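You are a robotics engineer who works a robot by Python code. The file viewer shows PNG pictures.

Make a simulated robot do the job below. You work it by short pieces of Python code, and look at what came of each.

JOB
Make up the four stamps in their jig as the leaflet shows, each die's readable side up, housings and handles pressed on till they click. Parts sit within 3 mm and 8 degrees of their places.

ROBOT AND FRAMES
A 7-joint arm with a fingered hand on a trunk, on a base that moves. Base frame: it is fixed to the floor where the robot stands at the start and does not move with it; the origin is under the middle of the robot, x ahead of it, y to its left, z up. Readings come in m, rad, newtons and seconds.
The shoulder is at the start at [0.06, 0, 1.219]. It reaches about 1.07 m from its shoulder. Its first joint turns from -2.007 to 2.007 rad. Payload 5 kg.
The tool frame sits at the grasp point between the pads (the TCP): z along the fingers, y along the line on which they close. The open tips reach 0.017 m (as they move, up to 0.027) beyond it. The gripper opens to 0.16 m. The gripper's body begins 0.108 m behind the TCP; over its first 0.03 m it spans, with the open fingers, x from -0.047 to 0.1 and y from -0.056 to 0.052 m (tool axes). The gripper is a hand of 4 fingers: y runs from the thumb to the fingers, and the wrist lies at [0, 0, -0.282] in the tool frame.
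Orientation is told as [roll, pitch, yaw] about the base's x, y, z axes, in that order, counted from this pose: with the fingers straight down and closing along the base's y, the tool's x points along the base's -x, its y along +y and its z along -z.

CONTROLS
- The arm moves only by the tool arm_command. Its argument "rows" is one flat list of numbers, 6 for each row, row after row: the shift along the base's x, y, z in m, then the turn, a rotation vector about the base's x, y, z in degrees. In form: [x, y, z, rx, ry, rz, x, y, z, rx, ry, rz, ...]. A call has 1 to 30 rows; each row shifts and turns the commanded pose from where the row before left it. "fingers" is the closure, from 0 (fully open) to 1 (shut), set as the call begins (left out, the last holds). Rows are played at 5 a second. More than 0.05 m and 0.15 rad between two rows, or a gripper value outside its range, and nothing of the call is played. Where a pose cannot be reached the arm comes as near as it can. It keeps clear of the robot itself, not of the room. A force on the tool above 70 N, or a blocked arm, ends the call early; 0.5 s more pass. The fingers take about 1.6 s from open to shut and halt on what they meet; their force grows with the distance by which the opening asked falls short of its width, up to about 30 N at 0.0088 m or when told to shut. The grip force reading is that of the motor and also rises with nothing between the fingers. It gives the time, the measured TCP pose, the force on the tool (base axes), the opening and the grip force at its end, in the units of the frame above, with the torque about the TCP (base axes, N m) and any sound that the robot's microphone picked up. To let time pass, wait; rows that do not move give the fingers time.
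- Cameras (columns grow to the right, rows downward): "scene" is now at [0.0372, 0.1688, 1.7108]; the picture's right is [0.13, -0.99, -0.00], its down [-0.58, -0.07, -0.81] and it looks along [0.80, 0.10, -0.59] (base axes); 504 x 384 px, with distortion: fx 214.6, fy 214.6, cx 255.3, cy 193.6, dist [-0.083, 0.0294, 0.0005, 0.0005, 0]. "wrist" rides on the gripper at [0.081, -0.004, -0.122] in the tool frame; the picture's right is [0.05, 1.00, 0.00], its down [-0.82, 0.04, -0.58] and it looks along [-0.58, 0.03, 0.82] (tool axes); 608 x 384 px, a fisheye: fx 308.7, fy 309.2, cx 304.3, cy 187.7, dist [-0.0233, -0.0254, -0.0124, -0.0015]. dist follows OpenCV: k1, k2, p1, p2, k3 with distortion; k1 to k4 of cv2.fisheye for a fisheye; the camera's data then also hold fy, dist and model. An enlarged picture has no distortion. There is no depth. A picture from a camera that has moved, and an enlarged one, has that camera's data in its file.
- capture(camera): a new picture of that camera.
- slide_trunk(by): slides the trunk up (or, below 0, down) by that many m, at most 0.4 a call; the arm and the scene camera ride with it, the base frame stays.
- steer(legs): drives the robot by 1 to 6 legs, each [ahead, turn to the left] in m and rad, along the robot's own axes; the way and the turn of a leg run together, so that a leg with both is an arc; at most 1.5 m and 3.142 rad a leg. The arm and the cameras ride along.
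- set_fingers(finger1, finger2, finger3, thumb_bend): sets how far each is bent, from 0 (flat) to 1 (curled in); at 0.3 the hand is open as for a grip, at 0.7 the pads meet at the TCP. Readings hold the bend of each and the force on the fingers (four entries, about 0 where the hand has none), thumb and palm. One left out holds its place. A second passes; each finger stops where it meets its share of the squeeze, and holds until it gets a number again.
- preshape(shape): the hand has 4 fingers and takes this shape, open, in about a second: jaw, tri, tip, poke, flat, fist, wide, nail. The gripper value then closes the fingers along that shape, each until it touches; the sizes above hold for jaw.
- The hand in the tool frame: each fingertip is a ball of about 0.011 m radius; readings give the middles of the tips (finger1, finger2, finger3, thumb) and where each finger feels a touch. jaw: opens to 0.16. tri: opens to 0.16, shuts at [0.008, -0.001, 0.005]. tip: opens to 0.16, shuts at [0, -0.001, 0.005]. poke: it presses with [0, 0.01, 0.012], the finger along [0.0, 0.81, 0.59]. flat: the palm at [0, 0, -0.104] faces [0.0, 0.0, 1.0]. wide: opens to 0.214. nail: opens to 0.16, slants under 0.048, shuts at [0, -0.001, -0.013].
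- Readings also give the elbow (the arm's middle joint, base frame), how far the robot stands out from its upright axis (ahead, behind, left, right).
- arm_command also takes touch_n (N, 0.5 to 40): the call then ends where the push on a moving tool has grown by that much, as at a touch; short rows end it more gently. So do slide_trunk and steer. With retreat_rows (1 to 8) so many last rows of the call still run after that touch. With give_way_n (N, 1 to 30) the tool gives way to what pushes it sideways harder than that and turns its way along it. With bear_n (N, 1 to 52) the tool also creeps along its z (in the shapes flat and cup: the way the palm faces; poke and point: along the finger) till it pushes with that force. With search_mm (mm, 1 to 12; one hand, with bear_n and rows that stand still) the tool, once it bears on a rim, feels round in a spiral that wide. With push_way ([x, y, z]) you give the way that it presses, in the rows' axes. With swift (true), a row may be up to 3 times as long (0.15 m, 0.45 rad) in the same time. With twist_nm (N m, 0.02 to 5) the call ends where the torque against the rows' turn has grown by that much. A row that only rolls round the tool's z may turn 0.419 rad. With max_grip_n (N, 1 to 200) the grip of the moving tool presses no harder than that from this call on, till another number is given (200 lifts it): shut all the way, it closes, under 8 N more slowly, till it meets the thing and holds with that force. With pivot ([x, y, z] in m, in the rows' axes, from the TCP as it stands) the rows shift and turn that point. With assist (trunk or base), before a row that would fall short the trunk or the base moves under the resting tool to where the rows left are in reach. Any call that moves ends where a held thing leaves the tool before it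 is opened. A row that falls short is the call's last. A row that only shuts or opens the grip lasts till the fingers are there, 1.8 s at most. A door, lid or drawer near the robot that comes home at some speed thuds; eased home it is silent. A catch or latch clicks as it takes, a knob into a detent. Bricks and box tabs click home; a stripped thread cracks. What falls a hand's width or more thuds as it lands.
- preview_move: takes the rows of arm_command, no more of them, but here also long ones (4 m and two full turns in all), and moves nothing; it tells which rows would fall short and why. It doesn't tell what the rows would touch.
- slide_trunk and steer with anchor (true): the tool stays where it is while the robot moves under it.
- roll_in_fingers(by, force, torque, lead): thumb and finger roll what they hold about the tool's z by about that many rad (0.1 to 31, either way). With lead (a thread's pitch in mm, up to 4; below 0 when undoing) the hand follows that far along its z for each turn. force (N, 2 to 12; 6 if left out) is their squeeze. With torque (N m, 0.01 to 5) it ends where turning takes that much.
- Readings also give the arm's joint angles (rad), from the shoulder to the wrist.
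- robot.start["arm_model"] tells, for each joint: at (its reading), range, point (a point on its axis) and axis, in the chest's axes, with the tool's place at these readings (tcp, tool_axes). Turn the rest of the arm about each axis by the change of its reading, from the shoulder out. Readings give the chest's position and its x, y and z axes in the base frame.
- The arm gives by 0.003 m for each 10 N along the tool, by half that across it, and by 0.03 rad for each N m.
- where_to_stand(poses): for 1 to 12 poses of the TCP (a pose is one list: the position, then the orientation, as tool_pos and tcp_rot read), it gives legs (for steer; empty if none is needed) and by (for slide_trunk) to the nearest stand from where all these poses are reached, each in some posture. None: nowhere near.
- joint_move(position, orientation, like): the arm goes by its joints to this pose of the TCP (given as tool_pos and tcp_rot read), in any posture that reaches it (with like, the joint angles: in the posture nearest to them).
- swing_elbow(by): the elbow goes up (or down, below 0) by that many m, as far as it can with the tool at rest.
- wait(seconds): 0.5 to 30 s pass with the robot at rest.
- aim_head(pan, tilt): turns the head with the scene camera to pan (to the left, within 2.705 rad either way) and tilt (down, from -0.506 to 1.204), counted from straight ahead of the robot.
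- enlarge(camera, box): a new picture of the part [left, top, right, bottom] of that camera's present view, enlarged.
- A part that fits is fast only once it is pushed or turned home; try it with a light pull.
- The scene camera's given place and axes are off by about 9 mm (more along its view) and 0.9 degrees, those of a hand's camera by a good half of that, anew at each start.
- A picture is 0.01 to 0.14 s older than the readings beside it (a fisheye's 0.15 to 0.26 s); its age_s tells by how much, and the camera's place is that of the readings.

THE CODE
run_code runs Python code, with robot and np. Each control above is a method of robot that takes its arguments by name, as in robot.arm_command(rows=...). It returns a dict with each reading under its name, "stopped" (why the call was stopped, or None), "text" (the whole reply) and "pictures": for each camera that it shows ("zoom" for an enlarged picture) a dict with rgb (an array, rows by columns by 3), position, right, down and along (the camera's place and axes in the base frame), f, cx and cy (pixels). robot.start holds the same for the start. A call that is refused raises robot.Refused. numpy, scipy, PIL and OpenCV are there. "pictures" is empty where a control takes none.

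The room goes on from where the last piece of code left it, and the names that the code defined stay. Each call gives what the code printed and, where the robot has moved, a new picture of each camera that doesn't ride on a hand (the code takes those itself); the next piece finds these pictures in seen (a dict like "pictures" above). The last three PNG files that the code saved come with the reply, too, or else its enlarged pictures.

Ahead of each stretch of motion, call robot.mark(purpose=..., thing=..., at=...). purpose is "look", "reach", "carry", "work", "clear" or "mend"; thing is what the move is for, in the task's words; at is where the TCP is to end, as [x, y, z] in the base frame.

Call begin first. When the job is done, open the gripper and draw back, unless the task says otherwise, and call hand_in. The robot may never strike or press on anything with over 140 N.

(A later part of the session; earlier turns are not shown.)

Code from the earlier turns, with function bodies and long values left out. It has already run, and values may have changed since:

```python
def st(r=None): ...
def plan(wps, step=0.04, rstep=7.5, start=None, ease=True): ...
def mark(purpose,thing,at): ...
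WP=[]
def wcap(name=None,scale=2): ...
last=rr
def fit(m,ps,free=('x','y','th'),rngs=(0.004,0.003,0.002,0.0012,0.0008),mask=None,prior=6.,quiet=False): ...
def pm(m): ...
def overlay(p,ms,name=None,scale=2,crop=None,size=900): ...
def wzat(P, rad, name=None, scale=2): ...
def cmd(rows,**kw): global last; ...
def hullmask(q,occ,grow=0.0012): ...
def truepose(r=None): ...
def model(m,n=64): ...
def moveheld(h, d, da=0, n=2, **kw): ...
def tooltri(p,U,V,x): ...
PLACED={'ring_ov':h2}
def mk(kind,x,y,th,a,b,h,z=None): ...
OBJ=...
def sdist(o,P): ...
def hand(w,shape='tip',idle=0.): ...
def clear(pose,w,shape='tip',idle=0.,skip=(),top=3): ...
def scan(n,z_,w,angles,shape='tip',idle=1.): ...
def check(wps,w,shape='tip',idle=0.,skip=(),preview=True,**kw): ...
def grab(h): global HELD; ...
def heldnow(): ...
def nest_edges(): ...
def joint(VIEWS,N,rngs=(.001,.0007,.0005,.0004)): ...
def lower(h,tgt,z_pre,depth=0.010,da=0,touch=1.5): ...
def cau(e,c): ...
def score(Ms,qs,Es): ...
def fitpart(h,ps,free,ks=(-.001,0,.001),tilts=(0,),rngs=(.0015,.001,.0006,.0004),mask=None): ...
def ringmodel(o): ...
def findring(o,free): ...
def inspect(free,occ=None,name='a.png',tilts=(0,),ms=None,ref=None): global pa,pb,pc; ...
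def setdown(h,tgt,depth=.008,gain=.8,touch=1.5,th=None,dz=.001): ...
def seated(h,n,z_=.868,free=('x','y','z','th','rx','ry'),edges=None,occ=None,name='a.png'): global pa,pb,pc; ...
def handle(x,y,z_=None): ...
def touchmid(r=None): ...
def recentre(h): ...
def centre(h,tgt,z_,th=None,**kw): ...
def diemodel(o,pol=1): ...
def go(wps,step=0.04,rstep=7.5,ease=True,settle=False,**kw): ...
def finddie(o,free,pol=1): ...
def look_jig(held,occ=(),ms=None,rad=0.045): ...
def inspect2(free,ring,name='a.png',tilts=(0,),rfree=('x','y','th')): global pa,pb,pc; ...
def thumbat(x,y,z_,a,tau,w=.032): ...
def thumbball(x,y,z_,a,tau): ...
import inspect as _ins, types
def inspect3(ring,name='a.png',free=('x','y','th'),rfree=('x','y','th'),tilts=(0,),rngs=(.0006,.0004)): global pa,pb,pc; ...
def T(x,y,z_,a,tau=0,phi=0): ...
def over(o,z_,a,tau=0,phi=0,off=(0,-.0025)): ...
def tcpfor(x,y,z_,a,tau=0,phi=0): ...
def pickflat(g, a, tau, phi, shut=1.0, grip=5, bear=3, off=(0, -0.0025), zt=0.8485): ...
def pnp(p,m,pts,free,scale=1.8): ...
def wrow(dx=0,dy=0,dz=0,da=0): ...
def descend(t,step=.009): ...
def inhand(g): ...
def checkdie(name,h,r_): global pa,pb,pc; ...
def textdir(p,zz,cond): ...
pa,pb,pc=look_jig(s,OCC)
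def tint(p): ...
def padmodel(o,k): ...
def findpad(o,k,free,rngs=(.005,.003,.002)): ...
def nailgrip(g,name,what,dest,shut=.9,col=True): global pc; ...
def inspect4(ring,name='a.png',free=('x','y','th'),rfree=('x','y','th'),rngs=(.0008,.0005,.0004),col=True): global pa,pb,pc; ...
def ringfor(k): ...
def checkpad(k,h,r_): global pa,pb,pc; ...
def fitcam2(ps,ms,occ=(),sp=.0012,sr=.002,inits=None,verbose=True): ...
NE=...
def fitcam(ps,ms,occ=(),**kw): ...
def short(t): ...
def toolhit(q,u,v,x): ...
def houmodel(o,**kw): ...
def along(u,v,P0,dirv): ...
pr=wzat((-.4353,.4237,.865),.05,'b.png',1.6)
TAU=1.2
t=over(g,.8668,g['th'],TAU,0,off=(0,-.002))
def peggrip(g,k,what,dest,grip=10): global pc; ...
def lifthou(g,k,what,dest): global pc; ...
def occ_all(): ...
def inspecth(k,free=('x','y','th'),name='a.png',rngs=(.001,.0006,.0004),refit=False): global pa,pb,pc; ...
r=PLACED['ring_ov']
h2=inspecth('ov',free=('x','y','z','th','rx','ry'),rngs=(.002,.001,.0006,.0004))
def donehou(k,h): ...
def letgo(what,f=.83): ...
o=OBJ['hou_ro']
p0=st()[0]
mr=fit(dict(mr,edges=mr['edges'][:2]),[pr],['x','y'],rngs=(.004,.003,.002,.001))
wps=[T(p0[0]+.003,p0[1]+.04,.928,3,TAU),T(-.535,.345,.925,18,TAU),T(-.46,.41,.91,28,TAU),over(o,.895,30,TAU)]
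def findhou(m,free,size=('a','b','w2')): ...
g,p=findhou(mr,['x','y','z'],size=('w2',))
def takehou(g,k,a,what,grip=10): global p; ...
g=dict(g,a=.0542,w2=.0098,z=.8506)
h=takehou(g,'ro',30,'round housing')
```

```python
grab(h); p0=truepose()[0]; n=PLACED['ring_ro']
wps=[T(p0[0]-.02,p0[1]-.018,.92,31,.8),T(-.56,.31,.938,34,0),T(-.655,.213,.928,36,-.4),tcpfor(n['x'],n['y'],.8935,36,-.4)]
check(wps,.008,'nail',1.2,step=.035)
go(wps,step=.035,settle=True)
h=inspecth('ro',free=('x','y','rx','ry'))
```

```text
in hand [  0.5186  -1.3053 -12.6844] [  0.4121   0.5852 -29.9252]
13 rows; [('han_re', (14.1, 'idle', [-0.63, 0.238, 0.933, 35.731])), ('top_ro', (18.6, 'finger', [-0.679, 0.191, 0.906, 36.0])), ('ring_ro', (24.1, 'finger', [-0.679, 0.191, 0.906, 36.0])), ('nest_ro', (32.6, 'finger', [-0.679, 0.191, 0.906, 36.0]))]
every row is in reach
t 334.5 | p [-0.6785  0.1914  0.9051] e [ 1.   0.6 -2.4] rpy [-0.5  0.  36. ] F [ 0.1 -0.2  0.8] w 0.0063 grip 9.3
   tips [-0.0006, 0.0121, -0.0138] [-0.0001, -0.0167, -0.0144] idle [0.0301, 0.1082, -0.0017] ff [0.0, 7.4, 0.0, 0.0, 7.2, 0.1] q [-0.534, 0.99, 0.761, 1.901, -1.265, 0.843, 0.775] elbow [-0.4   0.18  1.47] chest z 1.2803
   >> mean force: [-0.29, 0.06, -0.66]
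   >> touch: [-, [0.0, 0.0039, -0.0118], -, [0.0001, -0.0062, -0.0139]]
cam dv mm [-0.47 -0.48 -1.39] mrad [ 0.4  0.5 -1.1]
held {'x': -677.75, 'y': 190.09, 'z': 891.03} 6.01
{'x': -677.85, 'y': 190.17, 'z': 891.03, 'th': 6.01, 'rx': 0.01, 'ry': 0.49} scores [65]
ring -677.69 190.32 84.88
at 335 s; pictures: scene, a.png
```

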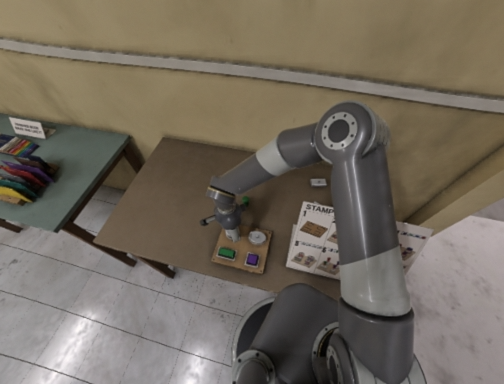

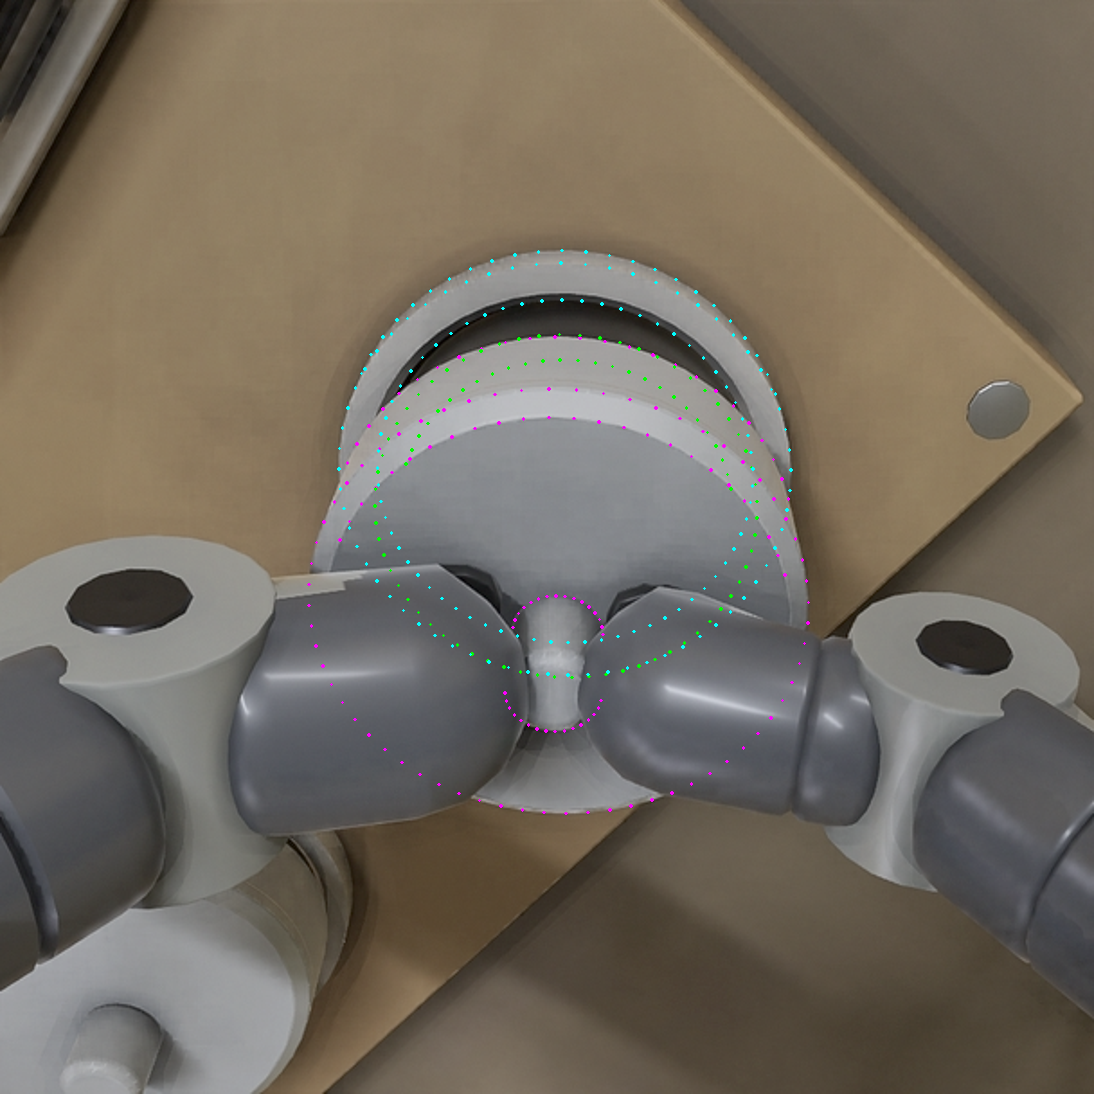

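```python
def seathou(h,k,what,gain=.7):
    r=PLACED['ring_'+k]; grab(h); d=gain*np.array([r['x']-h['x'],r['y']-h['y']])
    da=0 if k=='ro' else .8*((r['th']-h['th']+45)%90-45)
    n1=max(1,int((h['z']-.885)/.003))
    cmd([wrow(d[0],d[1],-.0015,da)]+[wrow(dz=-.003)]*n1+[wrow(dz=-.0015)]*9,touch_n=2)
    h=inspecth(k,free=('x','y','th','rx','ry'))
    if h['z']>.8785: print('NOT DEEP'); return h,False
    mark('work',what,(r['x'],r['y'],.888)); grab(h)
    cmd([[0]*6]*5,bear_n=16)
    snap='snap' in last['text'] or 'click' in last['text']
    h=inspecth(k,free=('x','y','z','th','rx','ry'),rngs=(.002,.001,.0006,.0004)); return h,snap
h,snap=seathou(h,'ro','round housing'); print(snap)
```

```text
in hand [  0.4797  -1.1782 -12.6835] [  0.446    0.6658 -29.9245]
t 337.0 | p [-0.6782  0.1911  0.8914] e [ 0.7 -1.2  7.3] rpy [-0.5  0.1 36. ] F [ 0.4 -0.2  1.6] w 0.0063 grip 9.9
   tips [-0.0006, 0.0121, -0.0138] [-0.0001, -0.0167, -0.0144] idle [0.0301, 0.1082, -0.0017] ff [0.0, 8.1, 0.1, 0.0, 7.8, 0.1] q [-0.55, 1.012, 0.738, 1.89, -1.281, 0.822, 0.796] elbow [-0.41  0.18  1.46] chest z 1.2803
   >> touch: [-, [-0.0003, 0.005, -0.0113], -, [0.0004, -0.0054, -0.0123]]
   >> stopped in row 10: the force on the tool changed by as much as was asked; the commanded pose now lies on the row's line, as far along as the tool got
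cam dv mm [-1.46 -0.48 -1.49] mrad [ 0.4  0.9 -1. ]
held {'x': -678.5, 'y': 189.89, 'z': 877.23} 6.01
{'x': -678.1, 'y': 189.92, 'z': 877.23, 'th': 6.01, 'rx': -0.13, 'ry': -0.08} scores [70]
ring -677.69 190.32 84.88
in hand [  0.8165  -1.387  -12.6845] [  0.2965   0.0684 -29.929 ]
t 338.1 | p [-0.6783  0.1912  0.8896] e [-0.5  0.3 -3.5] rpy [-0.4  0.1 36. ] F [ 2.2 -1.2 15.1] w 0.0079 grip 10.0
   tips [-0.0006, 0.0121, -0.0138] [-0.0002, -0.0158, -0.0155] idle [0.0301, 0.1082, -0.0017] ff [0.0, 15.2, 0.0, 0.1, 15.8, 0.0] q [-0.553, 1.018, 0.733, 1.887, -1.283, 0.815, 0.799] elbow [-0.41  0.18  1.46] chest z 1.2801
   >> mean force: [-1.76, -0.02, 11.3]
   >> touch: [-, [-0.0004, 0.0076, -0.0085], -, [0.0003, -0.0096, -0.0094]]
   >> heard: snap
cam dv mm [-1.37 -0.3  -2.  ] mrad [ 0.6  1.  -1. ]
held {'x': -678.14, 'y': 190.18, 'z': 874.96} 6.02
{'x': -678.06, 'y': 190.06, 'z': 876.23, 'th': 6.02, 'rx': -0.16, 'ry': -0.02} scores [66]
ring -677.69 190.32 84.88
True
at 338 s; pictures: scene, a.png
```

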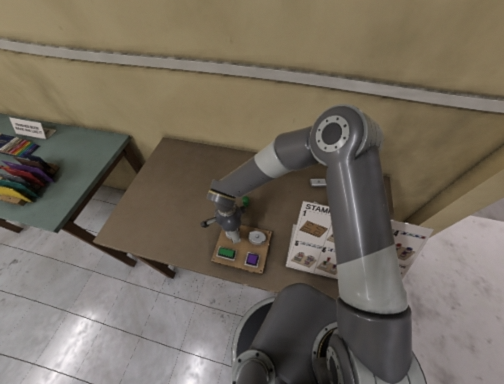

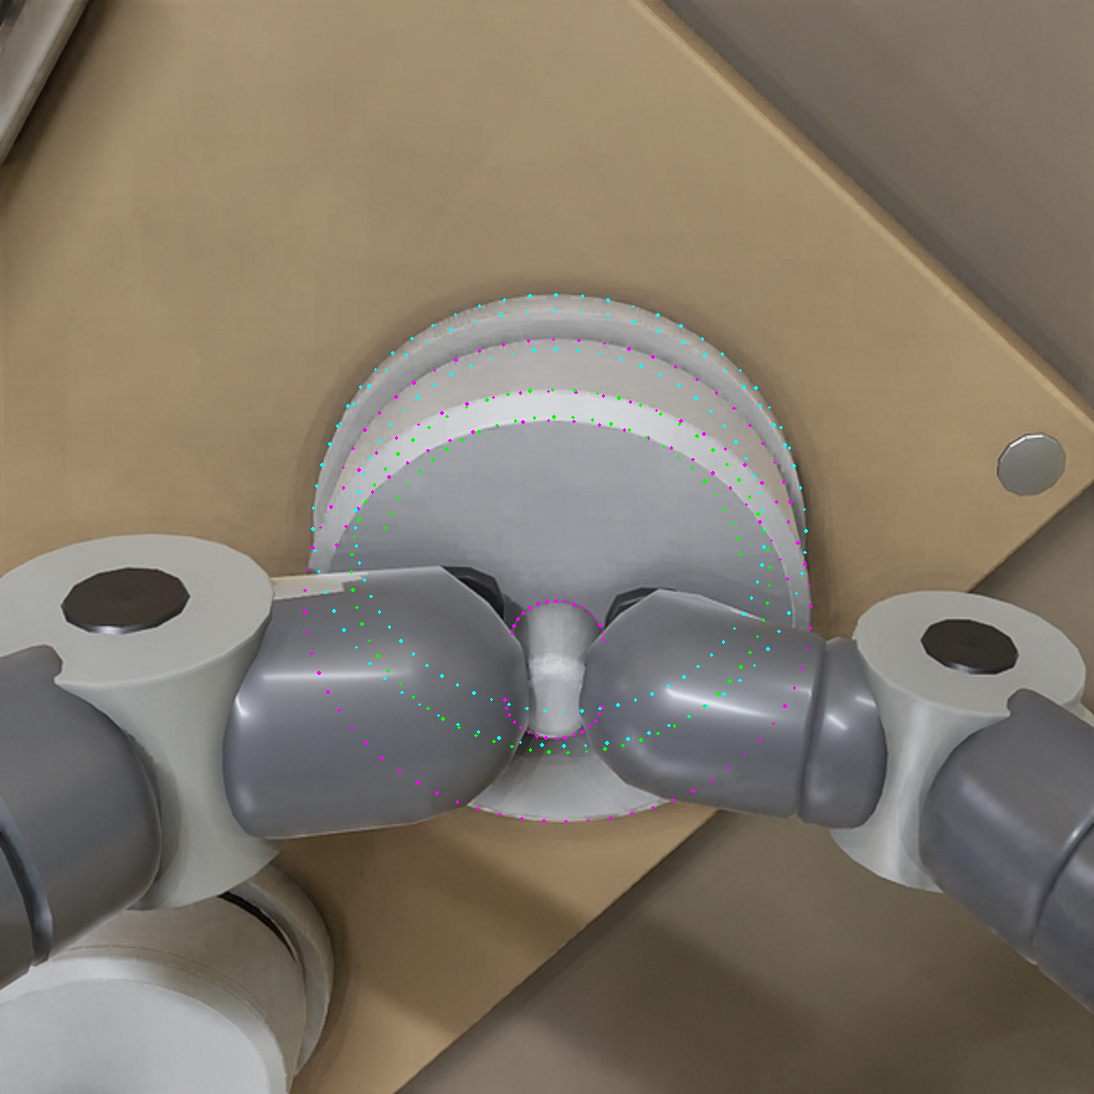

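```python
donehou('ro',h); letgo('round housing')
pw=WP[-1]; print(pw['r']['time_s'])
ms=houmodel(dict(OBJ['hou_sq'],a=.0476,z=.8508),h=.014,w1=.0021,h1=.016,w2=.014,h2=.0268)
ms=fit(ms,[pr],['x','y','th'],rngs=(.006,.004,.003,.002,.001)); overlay(pr,[ms],'a.png',scale=1.5)
mre=houmodel(dict(OBJ['hou_re'],a=.0716,b=.0376,z=.8508),h=.014,w1=.0021,h1=.016,w2=.008,h2=.0268)
mre=fit(mre,[pw],['x','y','th'],rngs=(.008,.005,.003,.002))
hb=fit(handle(-.249,.43),[pw],['x','y'],rngs=(.006,.004,.002)); hp=fit(handle(-.2194,.584),[pw],['x','y'],rngs=(.006,.004,.002))
overlay(pw,[mre,hb,hp,ms],'b.png',scale=2)
for k,m_ in (('sq',ms),('re',mre)):
    OBJ['hou_'+k].update(x=m_['x'],y=m_['y'],th=m_['th'],a=m_['a'],b=m_['b'],h=.016); OBJ['peg_'+k].update(x=m_['x'],y=m_['y'])
for k in ('sq','re'):
    o=OBJ['hou_'+k]; n=PLACED['ring_'+k]
    print(k,'pick',[(a,clear((o['x'],o['y'],.865,a),.028,'nail',0,skip=('hou_'+k,'peg_'+k),top=1)[0],clear((o['x'],o['y'],.865,a),.008,'nail',1.1,skip=('hou_'+k,'peg_'+k),top=1)[0][0]) for a in range(30,181,15)])
    print(k,'place',[(a,clear((n['x'],n['y'],.888,a),.028,'nail',0,skip=('top_'+k,'ring_'+k),top=1)[0],clear((n['x'],n['y'],.888,a),.008,'nail',1.2,skip=('top_'+k,'ring_'+k),top=1)[0][0]) for a in range(45,196,15)])
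```

```text
t 339.7 | p [-0.6785  0.1911  0.9104] e [-1.2 -0.7 -7.7] rpy [-0.4  0.1 36. ] F [-0.7  0.6  0.4] w 0.0287 grip 0.1
   tips [0.0006, 0.024, -0.0115] [-0.0002, -0.0269, -0.0142] idle [0.0306, 0.1239, -0.0141] ff [0.0, 0.1, 0.1, 0.0, 0.0, 0.1] q [-0.534, 0.974, 0.763, 1.904, -1.246, 0.845, 0.764] elbow [-0.4   0.17  1.47] chest z 1.2788
325.4
{'x': -338.05, 'y': 398.36, 'th': -19.39, 'a': 47.6, 'b': 0, 'h': 14.0, 'z': 850.8, 'rx': 0.0, 'ry': 0.0, 'w1': 2.1, 'h1': 16.0, 'w2': 14.0, 'h2': 26.8, 'n': 126, 'med': 0.62}
{'x': -341.65, 'y': 546.7, 'th': 14.55, 'a': 71.6, 'b': 37.6, 'h': 14.0, 'z': 850.8, 'rx': 0.0, 'ry': 0.0, 'w1': 2.1, 'h1': 16.0, 'w2': 8.0, 'h2': 26.8, 'n': 140, 'med': 0.32}
{'x': -253.56, 'y': 431.57, 'z': 850.0, 'th': 0, 'a': 32.0, 'b': 0, 'h': 50.0, 'w1': 32.0, 'h1': 46.0, 'w2': 24.0, 'h2': 0.0, 'w3': 24.0, 'h3': 13.0, 'w4': 32.0, 'h4': 40.0, 'rx': 0.0, 'ry': 0.0, 'n': 49, 'med': 0.36}
{'x': -221.32, 'y': 582.99, 'z': 850.0, 'th': 0, 'a': 32.0, 'b': 0, 'h': 50.0, 'w1': 32.0, 'h1': 46.0, 'w2': 24.0, 'h2': 0.0, 'w3': 24.0, 'h3': 13.0, 'w4': 32.0, 'h4': 40.0, 'rx': 0.0, 'ry': 0.0, 'n': 46, 'med': 0.44}
sq pick [(30, (2.2, 'hou_re', 'idle'), 11.7), (45, (26.2, 'hou_re', 'idle'), 22.1), (60, (39.3, 'han_ov', 'thumb'), 39.4), (75, (23.5, 'han_ov', 'thumb'), 24.1), (90, (9.4, 'han_ov', 'thumb'), 10.6), (105, (1.4, 'han_ov', 'thumb'), 3.5), (120, (3.6, 'han_ov', 'thumb'), 5.2), (135, (14.5, 'han_ov', 'thumb'), 3.4), (150, (2.7, 'leaf', 'idle'), -3.1), (165, (-10.0, 'leaf', 'idle'), -3.5), (180, (-10.4, 'leaf', 'idle'), -2.2)]
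sq place [(45, (-1.0, 'done_ro', 'idle'), -3.6), (60, (-1.0, 'done_ro', 'idle'), -7.2), (75, (0.5, 'done_ro', 'idle'), -17.0), (90, (10.0, 'top_re', 'idle'), -0.1), (105, (4.0, 'top_re', 'idle'), -17.0), (120, (14.5, 'nest_sq', 'finger'), -5.1), (135, (14.5, 'nest_sq', 'finger'), 2.6), (150, (14.5, 'nest_sq', 'finger'), 14.5), (165, (12.3, 'done_ov', 'thumb'), 14.5), (180, (10.1, 'done_ov', 'thumb'), 14.5), (195, (12.0, 'done_ov', 'thumb'), 14.5)]
re pick [(30, (4.0, 'wall', 'idle'), 27.9), (45, (17.7, 'wall', 'idle'), 37.1), (60, (38.8, 'wall', 'idle'), 52.6), (75, (46.3, 'han_sq', 'thumb'), 46.3), (90, (33.2, 'han_sq', 'thumb'), 33.2), (105, (27.4, 'han_sq', 'thumb'), 27.4), (120, (30.9, 'han_sq', 'thumb'), 30.9), (135, (42.4, 'han_sq', 'thumb'), 33.7), (150, (14.4, 'hou_sq', 'idle'), 10.0), (165, (2.0, 'hou_sq', 'idle'), 8.0), (180, (3.6, 'hou_sq', 'idle'), 16.0)]
re place [(45, (14.5, 'nest_re', 'finger'), 2.0), (60, (14.5, 'nest_re', 'finger'), 8.1), (75, (14.5, 'nest_re', 'finger'), 14.5), (90, (14.5, 'nest_re', 'finger'), 14.5), (105, (14.5, 'nest_re', 'finger'), 14.5), (120, (14.5, 'nest_re', 'finger'), 14.5), (135, (14.5, 'nest_re', 'finger'), 14.5), (150, (14.5, 'nest_re', 'finger'), 14.5), (165, (12.1, 'done_ro', 'thumb'), 14.5), (180, (9.0, 'done_ro', 'thumb'), 14.5), (195, (10.9, 'done_ro', 'thumb'), 14.5)]
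at 340 s; pictures: scene, a.png, b.png
```

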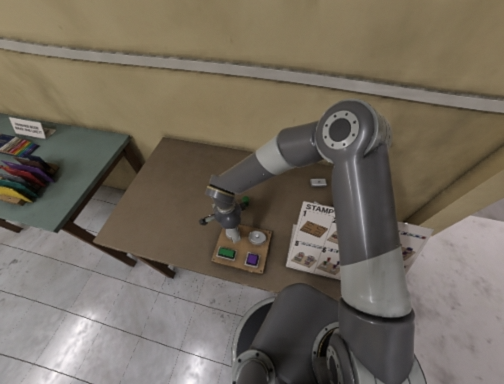

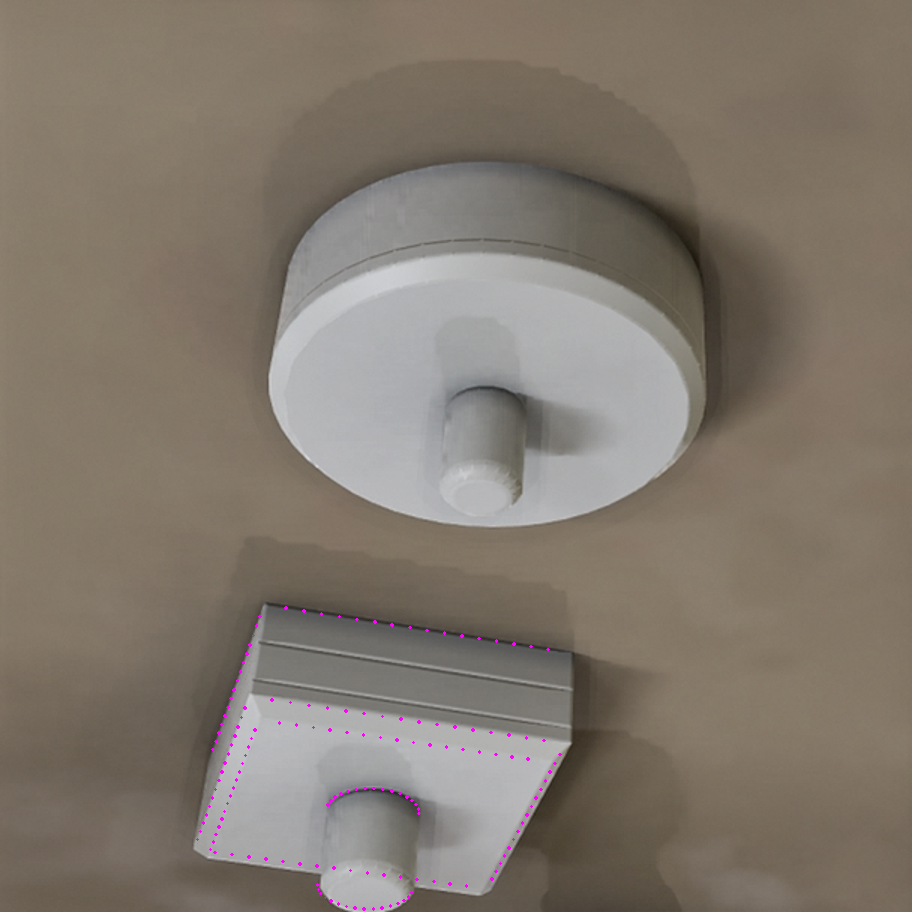

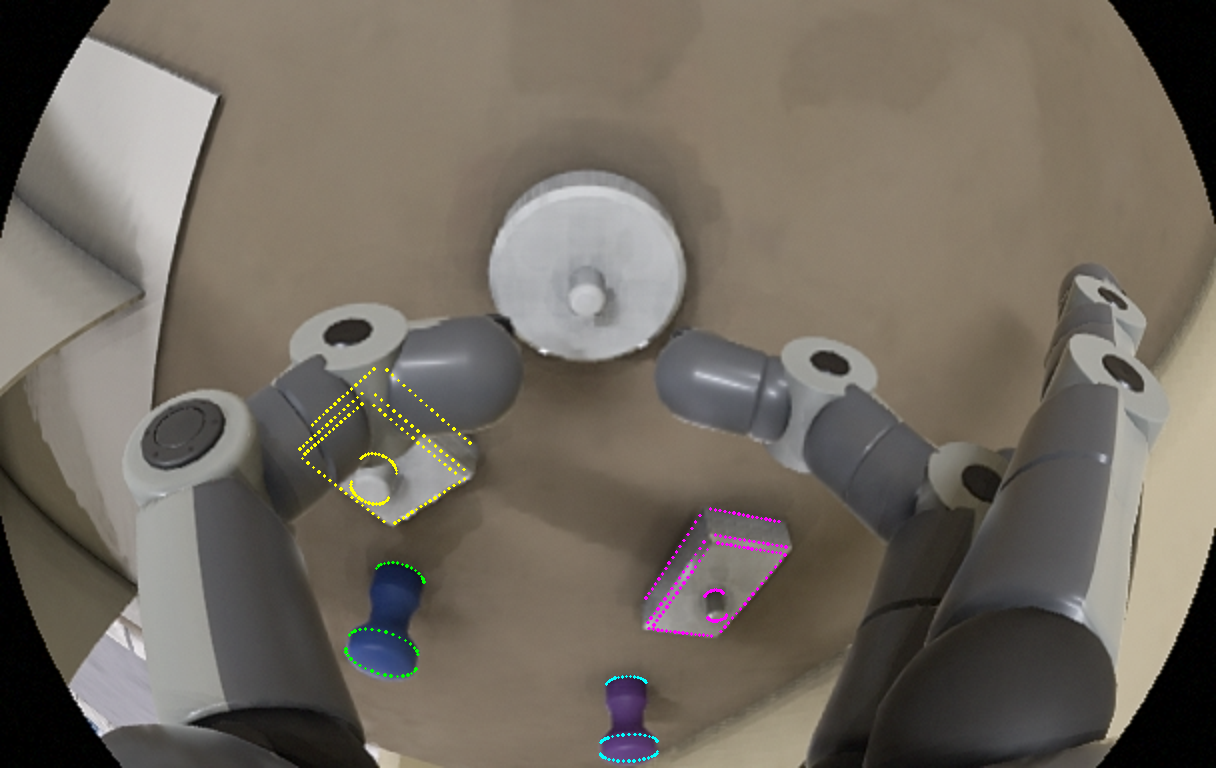

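```python
OBJ['han_ov'].update(x=hb['x'],y=hb['y']); OBJ['han_sq'].update(x=hp['x'],y=hp['y'])
o=OBJ['hou_sq']; p0=st()[0]
wps=[T(p0[0]+.015,p0[1]+.018,.932,38,0),T(-.55,.315,.935,48,.6),T(-.40,.39,.92,62,TAU),over(o,.895,66,TAU)]
check(wps,.028,'nail',0.,step=.04)
mark('reach','square housing',(o['x'],o['y'],.865))
go(wps,step=.04,settle=True)
wcap('w.png')
g,p=findhou(ms,['x','y','z','th'],size=('w2',))
g_=fitpart(dict(g,z=.8512),[p],['x','y','th','a','w2'])
```

```text
13 rows; [('dpeg_ro', (15.5, 'finger', [-0.679, 0.191, 0.91, 35.99])), ('done_ro', (17.7, 'finger', [-0.679, 0.191, 0.91, 35.99])), ('peg_sq', (21.7, 'thumb', [-0.342, 0.399, 0.896, 65.874])), ('ring_ro', (28.3, 'finger', [-0.679, 0.191, 0.91, 35.99]))]
every row is in reach
t 343.1 | p [-0.34    0.399   0.8962] e [ 0.9 -1.   2. ] rpy [ 1.2 -0.  66. ] F [ 0.6  0.9 -0.5] w 0.0275 grip 0.1
   tips [0.0006, 0.024, -0.0115] [-0.0002, -0.0269, -0.0142] idle [0.03, 0.124, -0.0146] ff [0.0, 0.0, 0.1, 0.0, 0.1, 0.0] q [0.202, 1.054, 0.752, 1.766, -1.241, 0.871, -0.602] elbow [-0.15  0.17  1.45] chest z 1.2802
   >> mean force: [0.2, -0.13, 0.12]
{'x': -337.95, 'y': 398.53, 'z': 853.23, 'th': -19.02, 'rx': 0.0, 'ry': 0.0, 'w2': 13.37} scores [85, 85, 85]
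{'x': -337.54, 'y': 399.47, 'z': 851.2, 'th': -19.02, 'rx': 0.0, 'ry': 0.0, 'a': 48.27, 'w2': 13.64} scores [86, 86, 56]
at 343 s; pictures: scene, w.png, a.png
```

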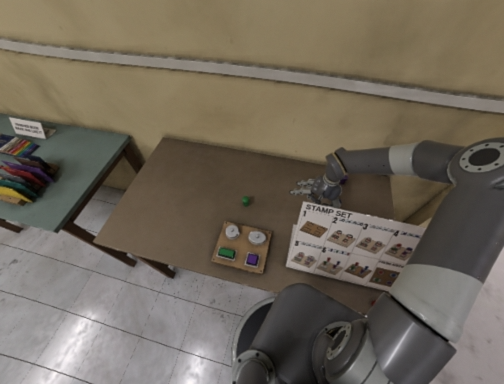

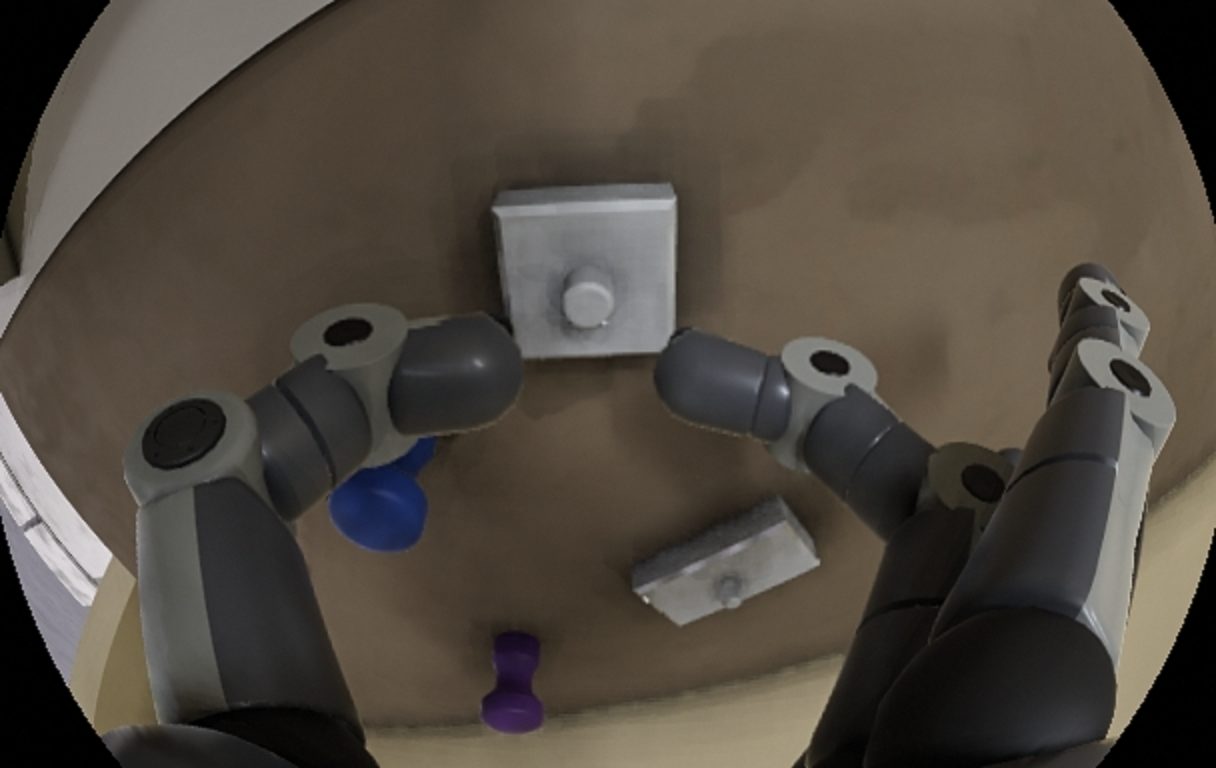

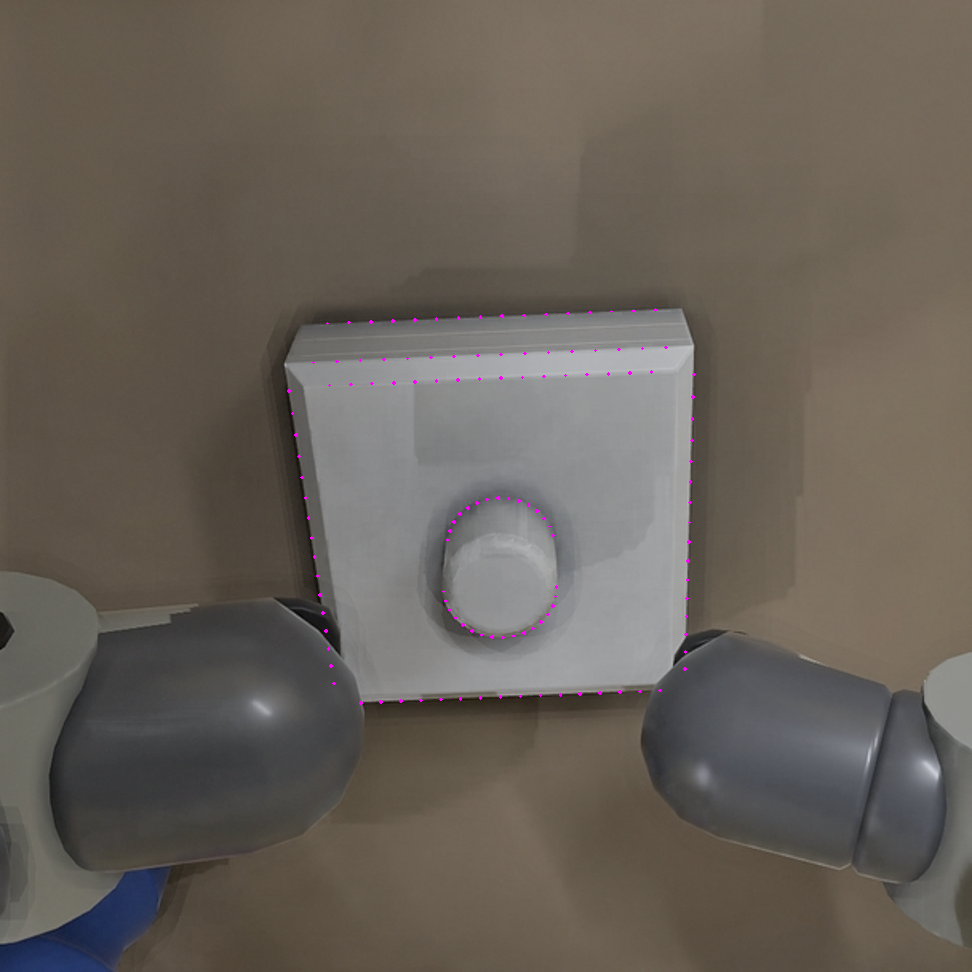

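```python
gs=dict(g_,a=.0481,z=.8517,y=.3992,x=-.3376)
print(st())
h=takehou(gs,'sq',66,'square housing')
print(h and {k:h[k] for k in ('x','y','z','th','rx','ry')})
print(last['text'][:900])
```

```text
(array([-0.34  ,  0.399 ,  0.8962]), Rotation.from_matrix(array([[ 0.4063, -0.9135,  0.0193],
                            [ 0.9137,  0.4062, -0.0088],
                            [ 0.0002,  0.0212,  0.9998]])))
t 345.7 | p [-0.3399  0.3998  0.8641] e [-1.3 -0.2  1.3] rpy [ 1.2 -0.  66. ] F [ 0.2 -0.3  1.4] w 0.0276 grip 0.1
   tips [0.0006, 0.024, -0.0115] [0.0003, -0.0258, -0.0135] idle [0.03, 0.124, -0.0146] ff [0.0, 0.0, 0.1, 0.0, 0.8, 0.0] q [0.173, 1.108, 0.709, 1.742, -1.265, 0.826, -0.567] elbow [-0.16  0.18  1.42] chest z 1.2802
   >> touch: [-, -, -, [-0.0006, -0.0178, -0.0028]]
   >> stopped in row 8: the force on the tool changed by as much as was asked; the commanded pose now lies on the row's line, as far along as the tool got
t 347.4 | p [-0.3402  0.3998  0.8644] e [-0.9  0.  -0.1] rpy [ 1.2  0.  66.1] F [-0.8  0.   0.4] w 0.0116 grip 9.5
   tips [0.0003, 0.0166, -0.0121] [0.0004, -0.0147, -0.0139] idle [0.0304, 0.1205, -0.0119] ff [0.1, 4.6, 0.1, 0.0, 4.6, 0.0] q [0.173, 1.107, 0.709, 1.742, -1.265, 0.827, -0.567] elbow [-0.16  0.18  1.42] chest z 1.2802
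   >> mean force: [-0.32, -0.18, 1.05]
   >> touch: [-, [-0.0013, 0.0096, -0.0114], -, [-0.0008, -0.0069, -0.012]]
{'x': -341.8, 'y': 401.74, 'z': 851.26, 'th': -19.97, 'rx': 0.0, 'ry': 0.0} scores [72, 72, 72]
part in hand [  1.1236   1.9546 -13.2361] turn -86.0320662332899
in hand [  1.1236   1.9546 -13.2361] [ -0.0827  -1.2231 -86.0312]
t 348.9 | p [-0.3404  0.3997  0.8897] e [-0.8 -0.2  0.9] rpy [ 1.2  0.  66.1] F [-0.4  0.4 -0.2] w 0.0109 grip 4.8
   tips [0.0003, 0.0166, -0.0121] [-0.0004, -0.0164, -0.0144] idle [0.03, 0.1028, 0.0009] ff [0.0, 3.2, 0.0, 0.0, 3.3, 0.0] q [0.188, 1.061, 0.735, 1.761, -1.236, 0.855, -0.595] elbow [-0.16  0.17  1.44] chest z 1.2802
   >> touch: [-, [-0.002, 0.0084, -0.0117], -, [-0.0008, -0.0048, -0.0116]]
{'x': -340.52, 'y': 401.08, 'z': 877.05, 'th': -20.17, 'rx': 0.02, 'ry': 0.48} scores [63, 63, 63]
part in hand [  1.1851   0.3727 -12.7019] turn -86.23066121396313
{'x': -0.34051683405057775, 'y': 0.4010772490617012, 'z': 0.8770504903893734, 'th': -20.166012896645068, 'rx': 0.020790016014533664, 'ry': 0.47903416898704215}
time_s: 348.9
tool_pos: [1.086, 0.1357, 0.8903]
tcp_rot: [0.02, 0.001, -1.531]
ft_force: [0.5, -0.2, -0.2]
ft_torque: [0.0, 0.01, -0.01]
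width: 0.0109
finger_force: 4.8
shape: nail
bend: [0.21, 0.72, 0.16, 0.59]
finger forces: [0.0, 3.2, 0.0, 0.0, 3.3, 0.0]
fingertips: [[0.03, 0.1028, 0.0009], [0.0003, 0.0166, -0.0121], [-0.0292, 0.1075, -0.0003], [-0.0004, -0.0164, -0.0144]]
touch: [-, [-0.002, 0.0084, -0.0117], -, [-0.0008, -0.0048, -0.0116]]
joint angles: [0.188, 1.061, 0.735, 1.761, -1.236, 0.855, -0.595]
elbow: [0.8198, 0.2575, 1.4449]
joints allow a turn about the tool's z of: [5.411, -2.443]
trunk travel left (down, up): [-0.89, 0.1]
robot x, y, heading: [0.7986, 0.6699, -1.423]
stands out: [0.637, 0.302, 0.345, 0.345]
chest position: [0.7986, 0.6698, 1.2802]
chest axes: [[0.1475, -0.9891, -0.0001], [0.9891, 0.1475, 0.0], [0.0001, -0.0001, 1.0]]
head pan, tilt: [0.548, 1.0]
at 349 s; pictures: scene, a.png
```

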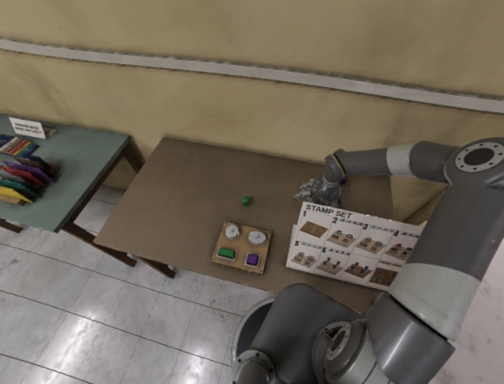

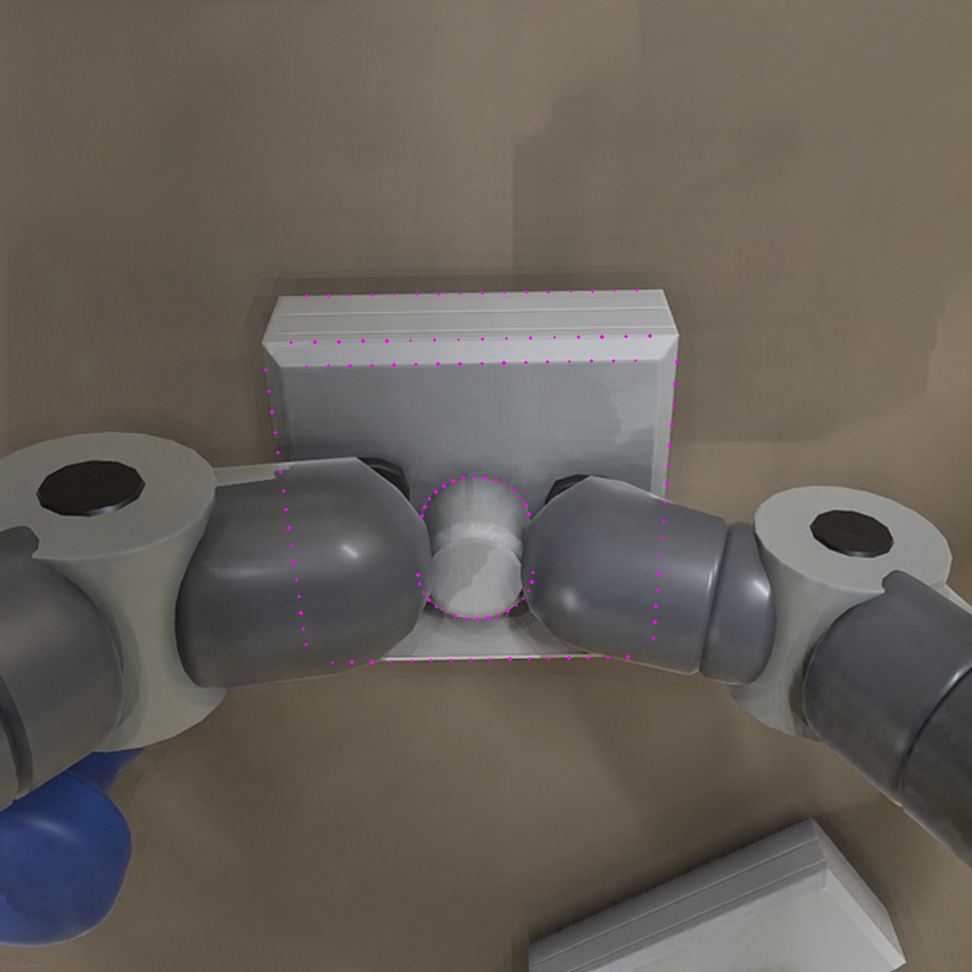

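```python
grab(h)
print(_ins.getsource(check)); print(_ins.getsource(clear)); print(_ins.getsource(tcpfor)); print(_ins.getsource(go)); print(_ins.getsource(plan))
print(OBJ.keys())
r=PLACED['ring_sq']
a_=66.1+(89.5-h['th'])
t=tcpfor(r['x'],r['y'],.8935,a_,1.2,0); print(t)
```

```text
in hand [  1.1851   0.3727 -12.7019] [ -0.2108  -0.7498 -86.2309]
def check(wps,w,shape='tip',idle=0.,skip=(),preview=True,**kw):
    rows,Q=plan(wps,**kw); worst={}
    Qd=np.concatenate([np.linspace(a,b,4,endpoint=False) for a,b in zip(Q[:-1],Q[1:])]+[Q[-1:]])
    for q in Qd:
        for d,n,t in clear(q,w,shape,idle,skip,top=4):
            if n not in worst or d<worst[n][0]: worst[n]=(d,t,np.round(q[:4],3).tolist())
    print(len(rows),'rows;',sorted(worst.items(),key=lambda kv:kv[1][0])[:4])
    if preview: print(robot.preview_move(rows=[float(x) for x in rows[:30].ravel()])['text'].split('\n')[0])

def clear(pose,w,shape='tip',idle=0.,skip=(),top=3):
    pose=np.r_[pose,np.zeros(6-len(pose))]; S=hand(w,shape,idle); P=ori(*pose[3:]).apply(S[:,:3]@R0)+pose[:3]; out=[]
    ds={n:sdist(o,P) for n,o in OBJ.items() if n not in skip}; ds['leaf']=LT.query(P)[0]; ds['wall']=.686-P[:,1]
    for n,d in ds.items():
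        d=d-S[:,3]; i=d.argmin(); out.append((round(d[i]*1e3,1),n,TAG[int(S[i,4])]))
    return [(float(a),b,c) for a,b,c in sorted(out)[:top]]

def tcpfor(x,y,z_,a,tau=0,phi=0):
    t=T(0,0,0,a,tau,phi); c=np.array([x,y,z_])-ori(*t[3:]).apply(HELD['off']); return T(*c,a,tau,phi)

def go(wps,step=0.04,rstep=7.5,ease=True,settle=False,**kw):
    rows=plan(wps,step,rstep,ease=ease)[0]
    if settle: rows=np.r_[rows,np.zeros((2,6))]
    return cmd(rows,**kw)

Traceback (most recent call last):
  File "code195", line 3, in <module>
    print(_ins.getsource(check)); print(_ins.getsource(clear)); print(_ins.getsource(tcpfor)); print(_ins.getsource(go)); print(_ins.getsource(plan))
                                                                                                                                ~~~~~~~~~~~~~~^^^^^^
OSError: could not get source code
at 349 s; pictures: none, as the robot has not moved
```

```python
print(OBJ.keys())
r=PLACED['ring_sq']
a_=66.1+(89.5-h['th'])
t=tcpfor(r['x'],r['y'],.8935,a_,1.2,0); print(t)
wps=[T(-.40,.39,.928,78,1.2),T(-.53,.33,.94,115,1.2),T(-.578,.19,.938,160,1.2),T(t[0],t[1]+.008,.928,a_,1.2),t]
check(wps,.012,'nail',idle=.2,step=.04)
print(clear(t,.012,'nail',.2,(),5))
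t2=tcpfor(r['x'],r['y'],.876,a_,1.2,0); print(t2,clear(t2,.012,'nail',.2,(),6)); print(clear(t2,.028,'nail',0,(),6))
```

```text
dict_keys(['hou_re', 'han_re', 'han_sq', 'han_ov', 'han_ro', 'jig', 'nest_sq', 'nest_re', 'nest_ov', 'nest_ro', 'ring_ov', 'ring_ro', 'ring_sq', 'ring_re', 'peg_re', 'top_re', 'top_sq', 'done_ov', 'dpeg_ov', 'done_ro', 'dpeg_ro'])
(np.float64(-0.5676619293542446), np.float64(0.09652133400600685), np.float64(0.9061913138808064), 175.76601289664507, np.float64(-1.1967250293938603), np.float64(0.08859573365723682))
18 rows; [('top_sq', (19.0, 'finger', [-0.568, 0.097, 0.906, 175.766])), ('ring_sq', (24.5, 'finger', [-0.568, 0.097, 0.906, 175.766])), ('done_ov', (28.2, 'thumb', [-0.568, 0.097, 0.906, 175.766])), ('dpeg_ov', (32.9, 'thumb', [-0.568, 0.097, 0.906, 175.766]))]
every row is in reach
[(19.0, 'top_sq', 'finger'), (24.5, 'ring_sq', 'finger'), (28.2, 'done_ov', 'thumb'), (32.9, 'dpeg_ov', 'thumb'), (33.0, 'nest_sq', 'finger')]
(np.float64(-0.5676619293542446), np.float64(0.09652133400600685), np.float64(0.8886913138808065), 175.76601289664507, np.float64(-1.1967250293938603), np.float64(0.08859573365723682)) [(1.5, 'top_sq', 'finger'), (7.0, 'ring_sq', 'finger'), (15.4, 'done_ov', 'thumb'), (15.5, 'nest_sq', 'finger'), (20.5, 'jig', 'finger'), (20.8, 'dpeg_ov', 'thumb')]
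[(3.1, 'top_sq', 'finger'), (7.5, 'ring_sq', 'finger'), (9.4, 'done_ov', 'thumb'), (15.7, 'nest_sq', 'finger'), (18.0, 'dpeg_ov', 'thumb'), (19.7, 'ring_ov', 'thumb')]
at 349 s; pictures: scene
```

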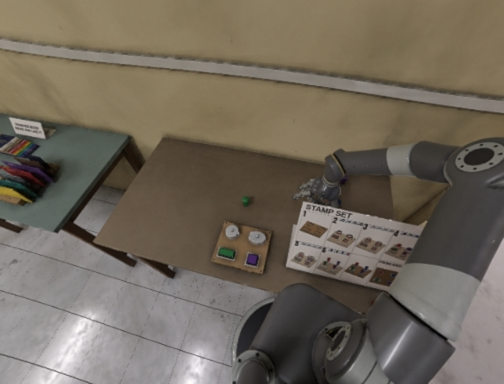

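```python
go(wps,step=.04,settle=True)
h=inspecth('sq',free=('x','y','th','rx','ry'))
```

```text
t 353.0 | p [-0.5668  0.0965  0.9056] e [ 1.9  0.  -1.2] rpy [  1.2   0.  175.8] F [-0.4 -0.4 -0.3] w 0.01 grip 4.5
   tips [-0.0003, 0.017, -0.0114] [-0.0001, -0.0148, -0.0144] idle [0.0303, 0.1006, 0.0004] ff [0.1, 3.8, 0.1, 0.0, 3.8, 0.1] q [-0.258, 0.967, 0.92, 2.34, -1.667, 0.822, -1.265] elbow [-0.32  0.18  1.48] chest z 1.2814
   >> mean force: [0.17, 0.42, -0.74]
   >> touch: [-, [-0.0012, 0.0093, -0.0124], -, [-0.0015, -0.0045, -0.0125]]
cam dv mm [-0.15 -1.53 -2.49] mrad [-0.5 -0.3 -1. ]
held {'x': -568.21, 'y': 94.45, 'z': 890.47} 89.49
{'x': -568.27, 'y': 94.28, 'z': 890.47, 'th': 88.94, 'rx': -0.25, 'ry': -0.28} scores [64]
ring -568.89 95.97 -0.5
at 353 s; pictures: scene, a.png
```

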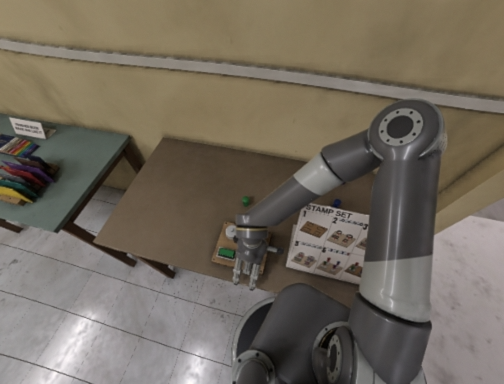

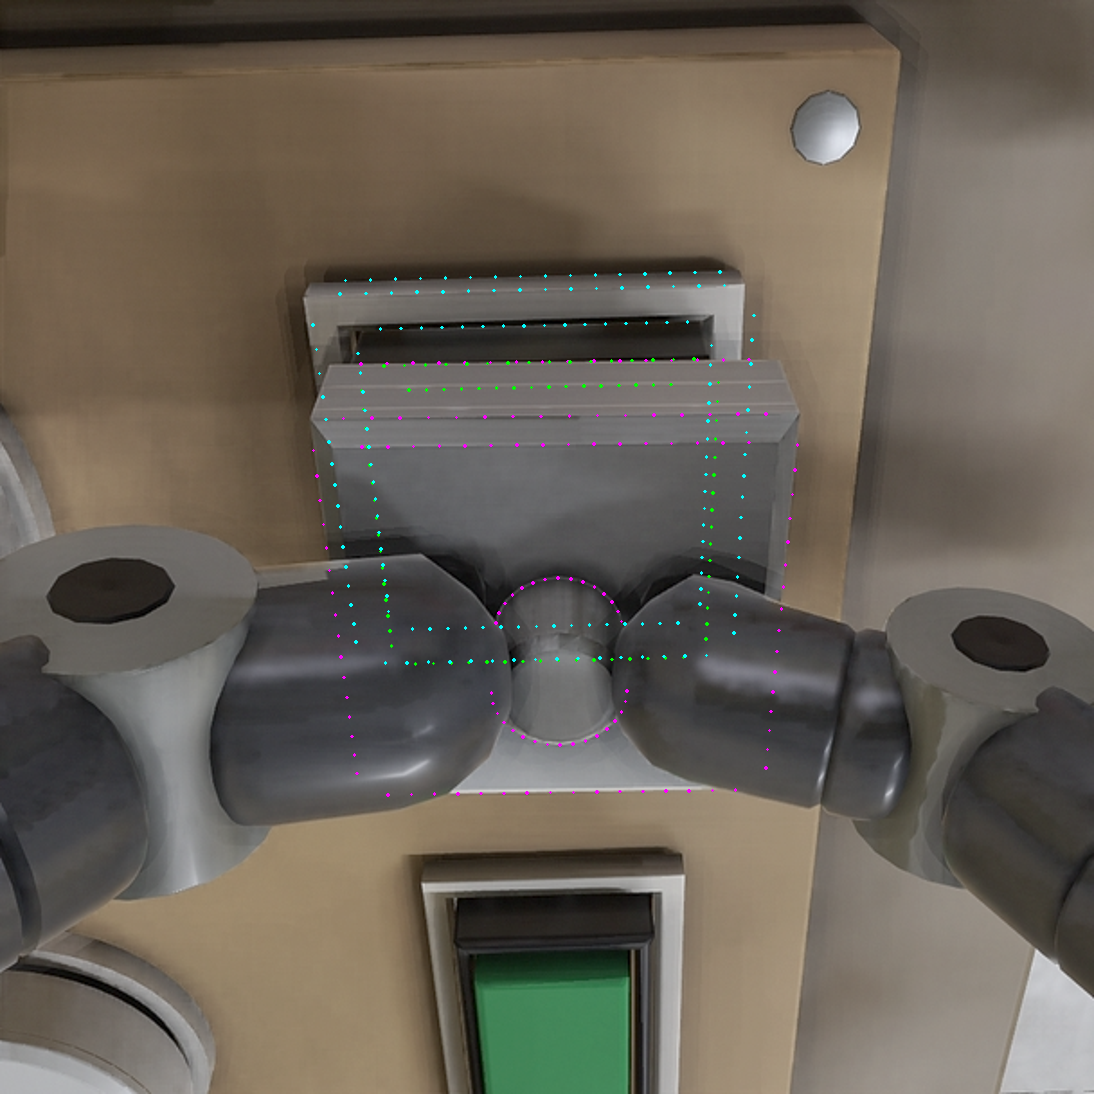

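```python
h=inspecth('sq',free=('x','y','th','rx','ry'))
overlay(pb,NE,'b.png',scale=1.8)
print(NE[0])
```

```text
cam dv mm [-0.14 -1.53 -2.48] mrad [-0.5 -0.3 -1. ]
held {'x': -568.19, 'y': 94.45, 'z': 890.48} 89.49
{'x': -568.25, 'y': 94.28, 'z': 890.48, 'th': 88.95, 'rx': -0.25, 'ry': -0.28} scores [64]
ring -568.89 95.97 -0.5
{'kind': 'r', 'x': np.float64(-0.5684023678781167), 'y': np.float64(0.09659237445978226), 'z': 0.868, 'h': 0.0049, 'th': np.float64(-0.49180726063950014), 'a': np.float64(0.052176469576611935), 'b': 0, 'wall': np.float64(0.004734738687835202), 'edges': [((0, 'h', 1), 'back', 1), ((0, 0.0, 1), 'front', 1), ((0, 'h', 1), 'front', 1), (('wall', 'ch', -1), 'all', 1)], 'n': 261, 'med': 0.303036766065824, 'ch': np.float64(0.003674925333818785)}
at 353 s; pictures: a.png, b.png
```

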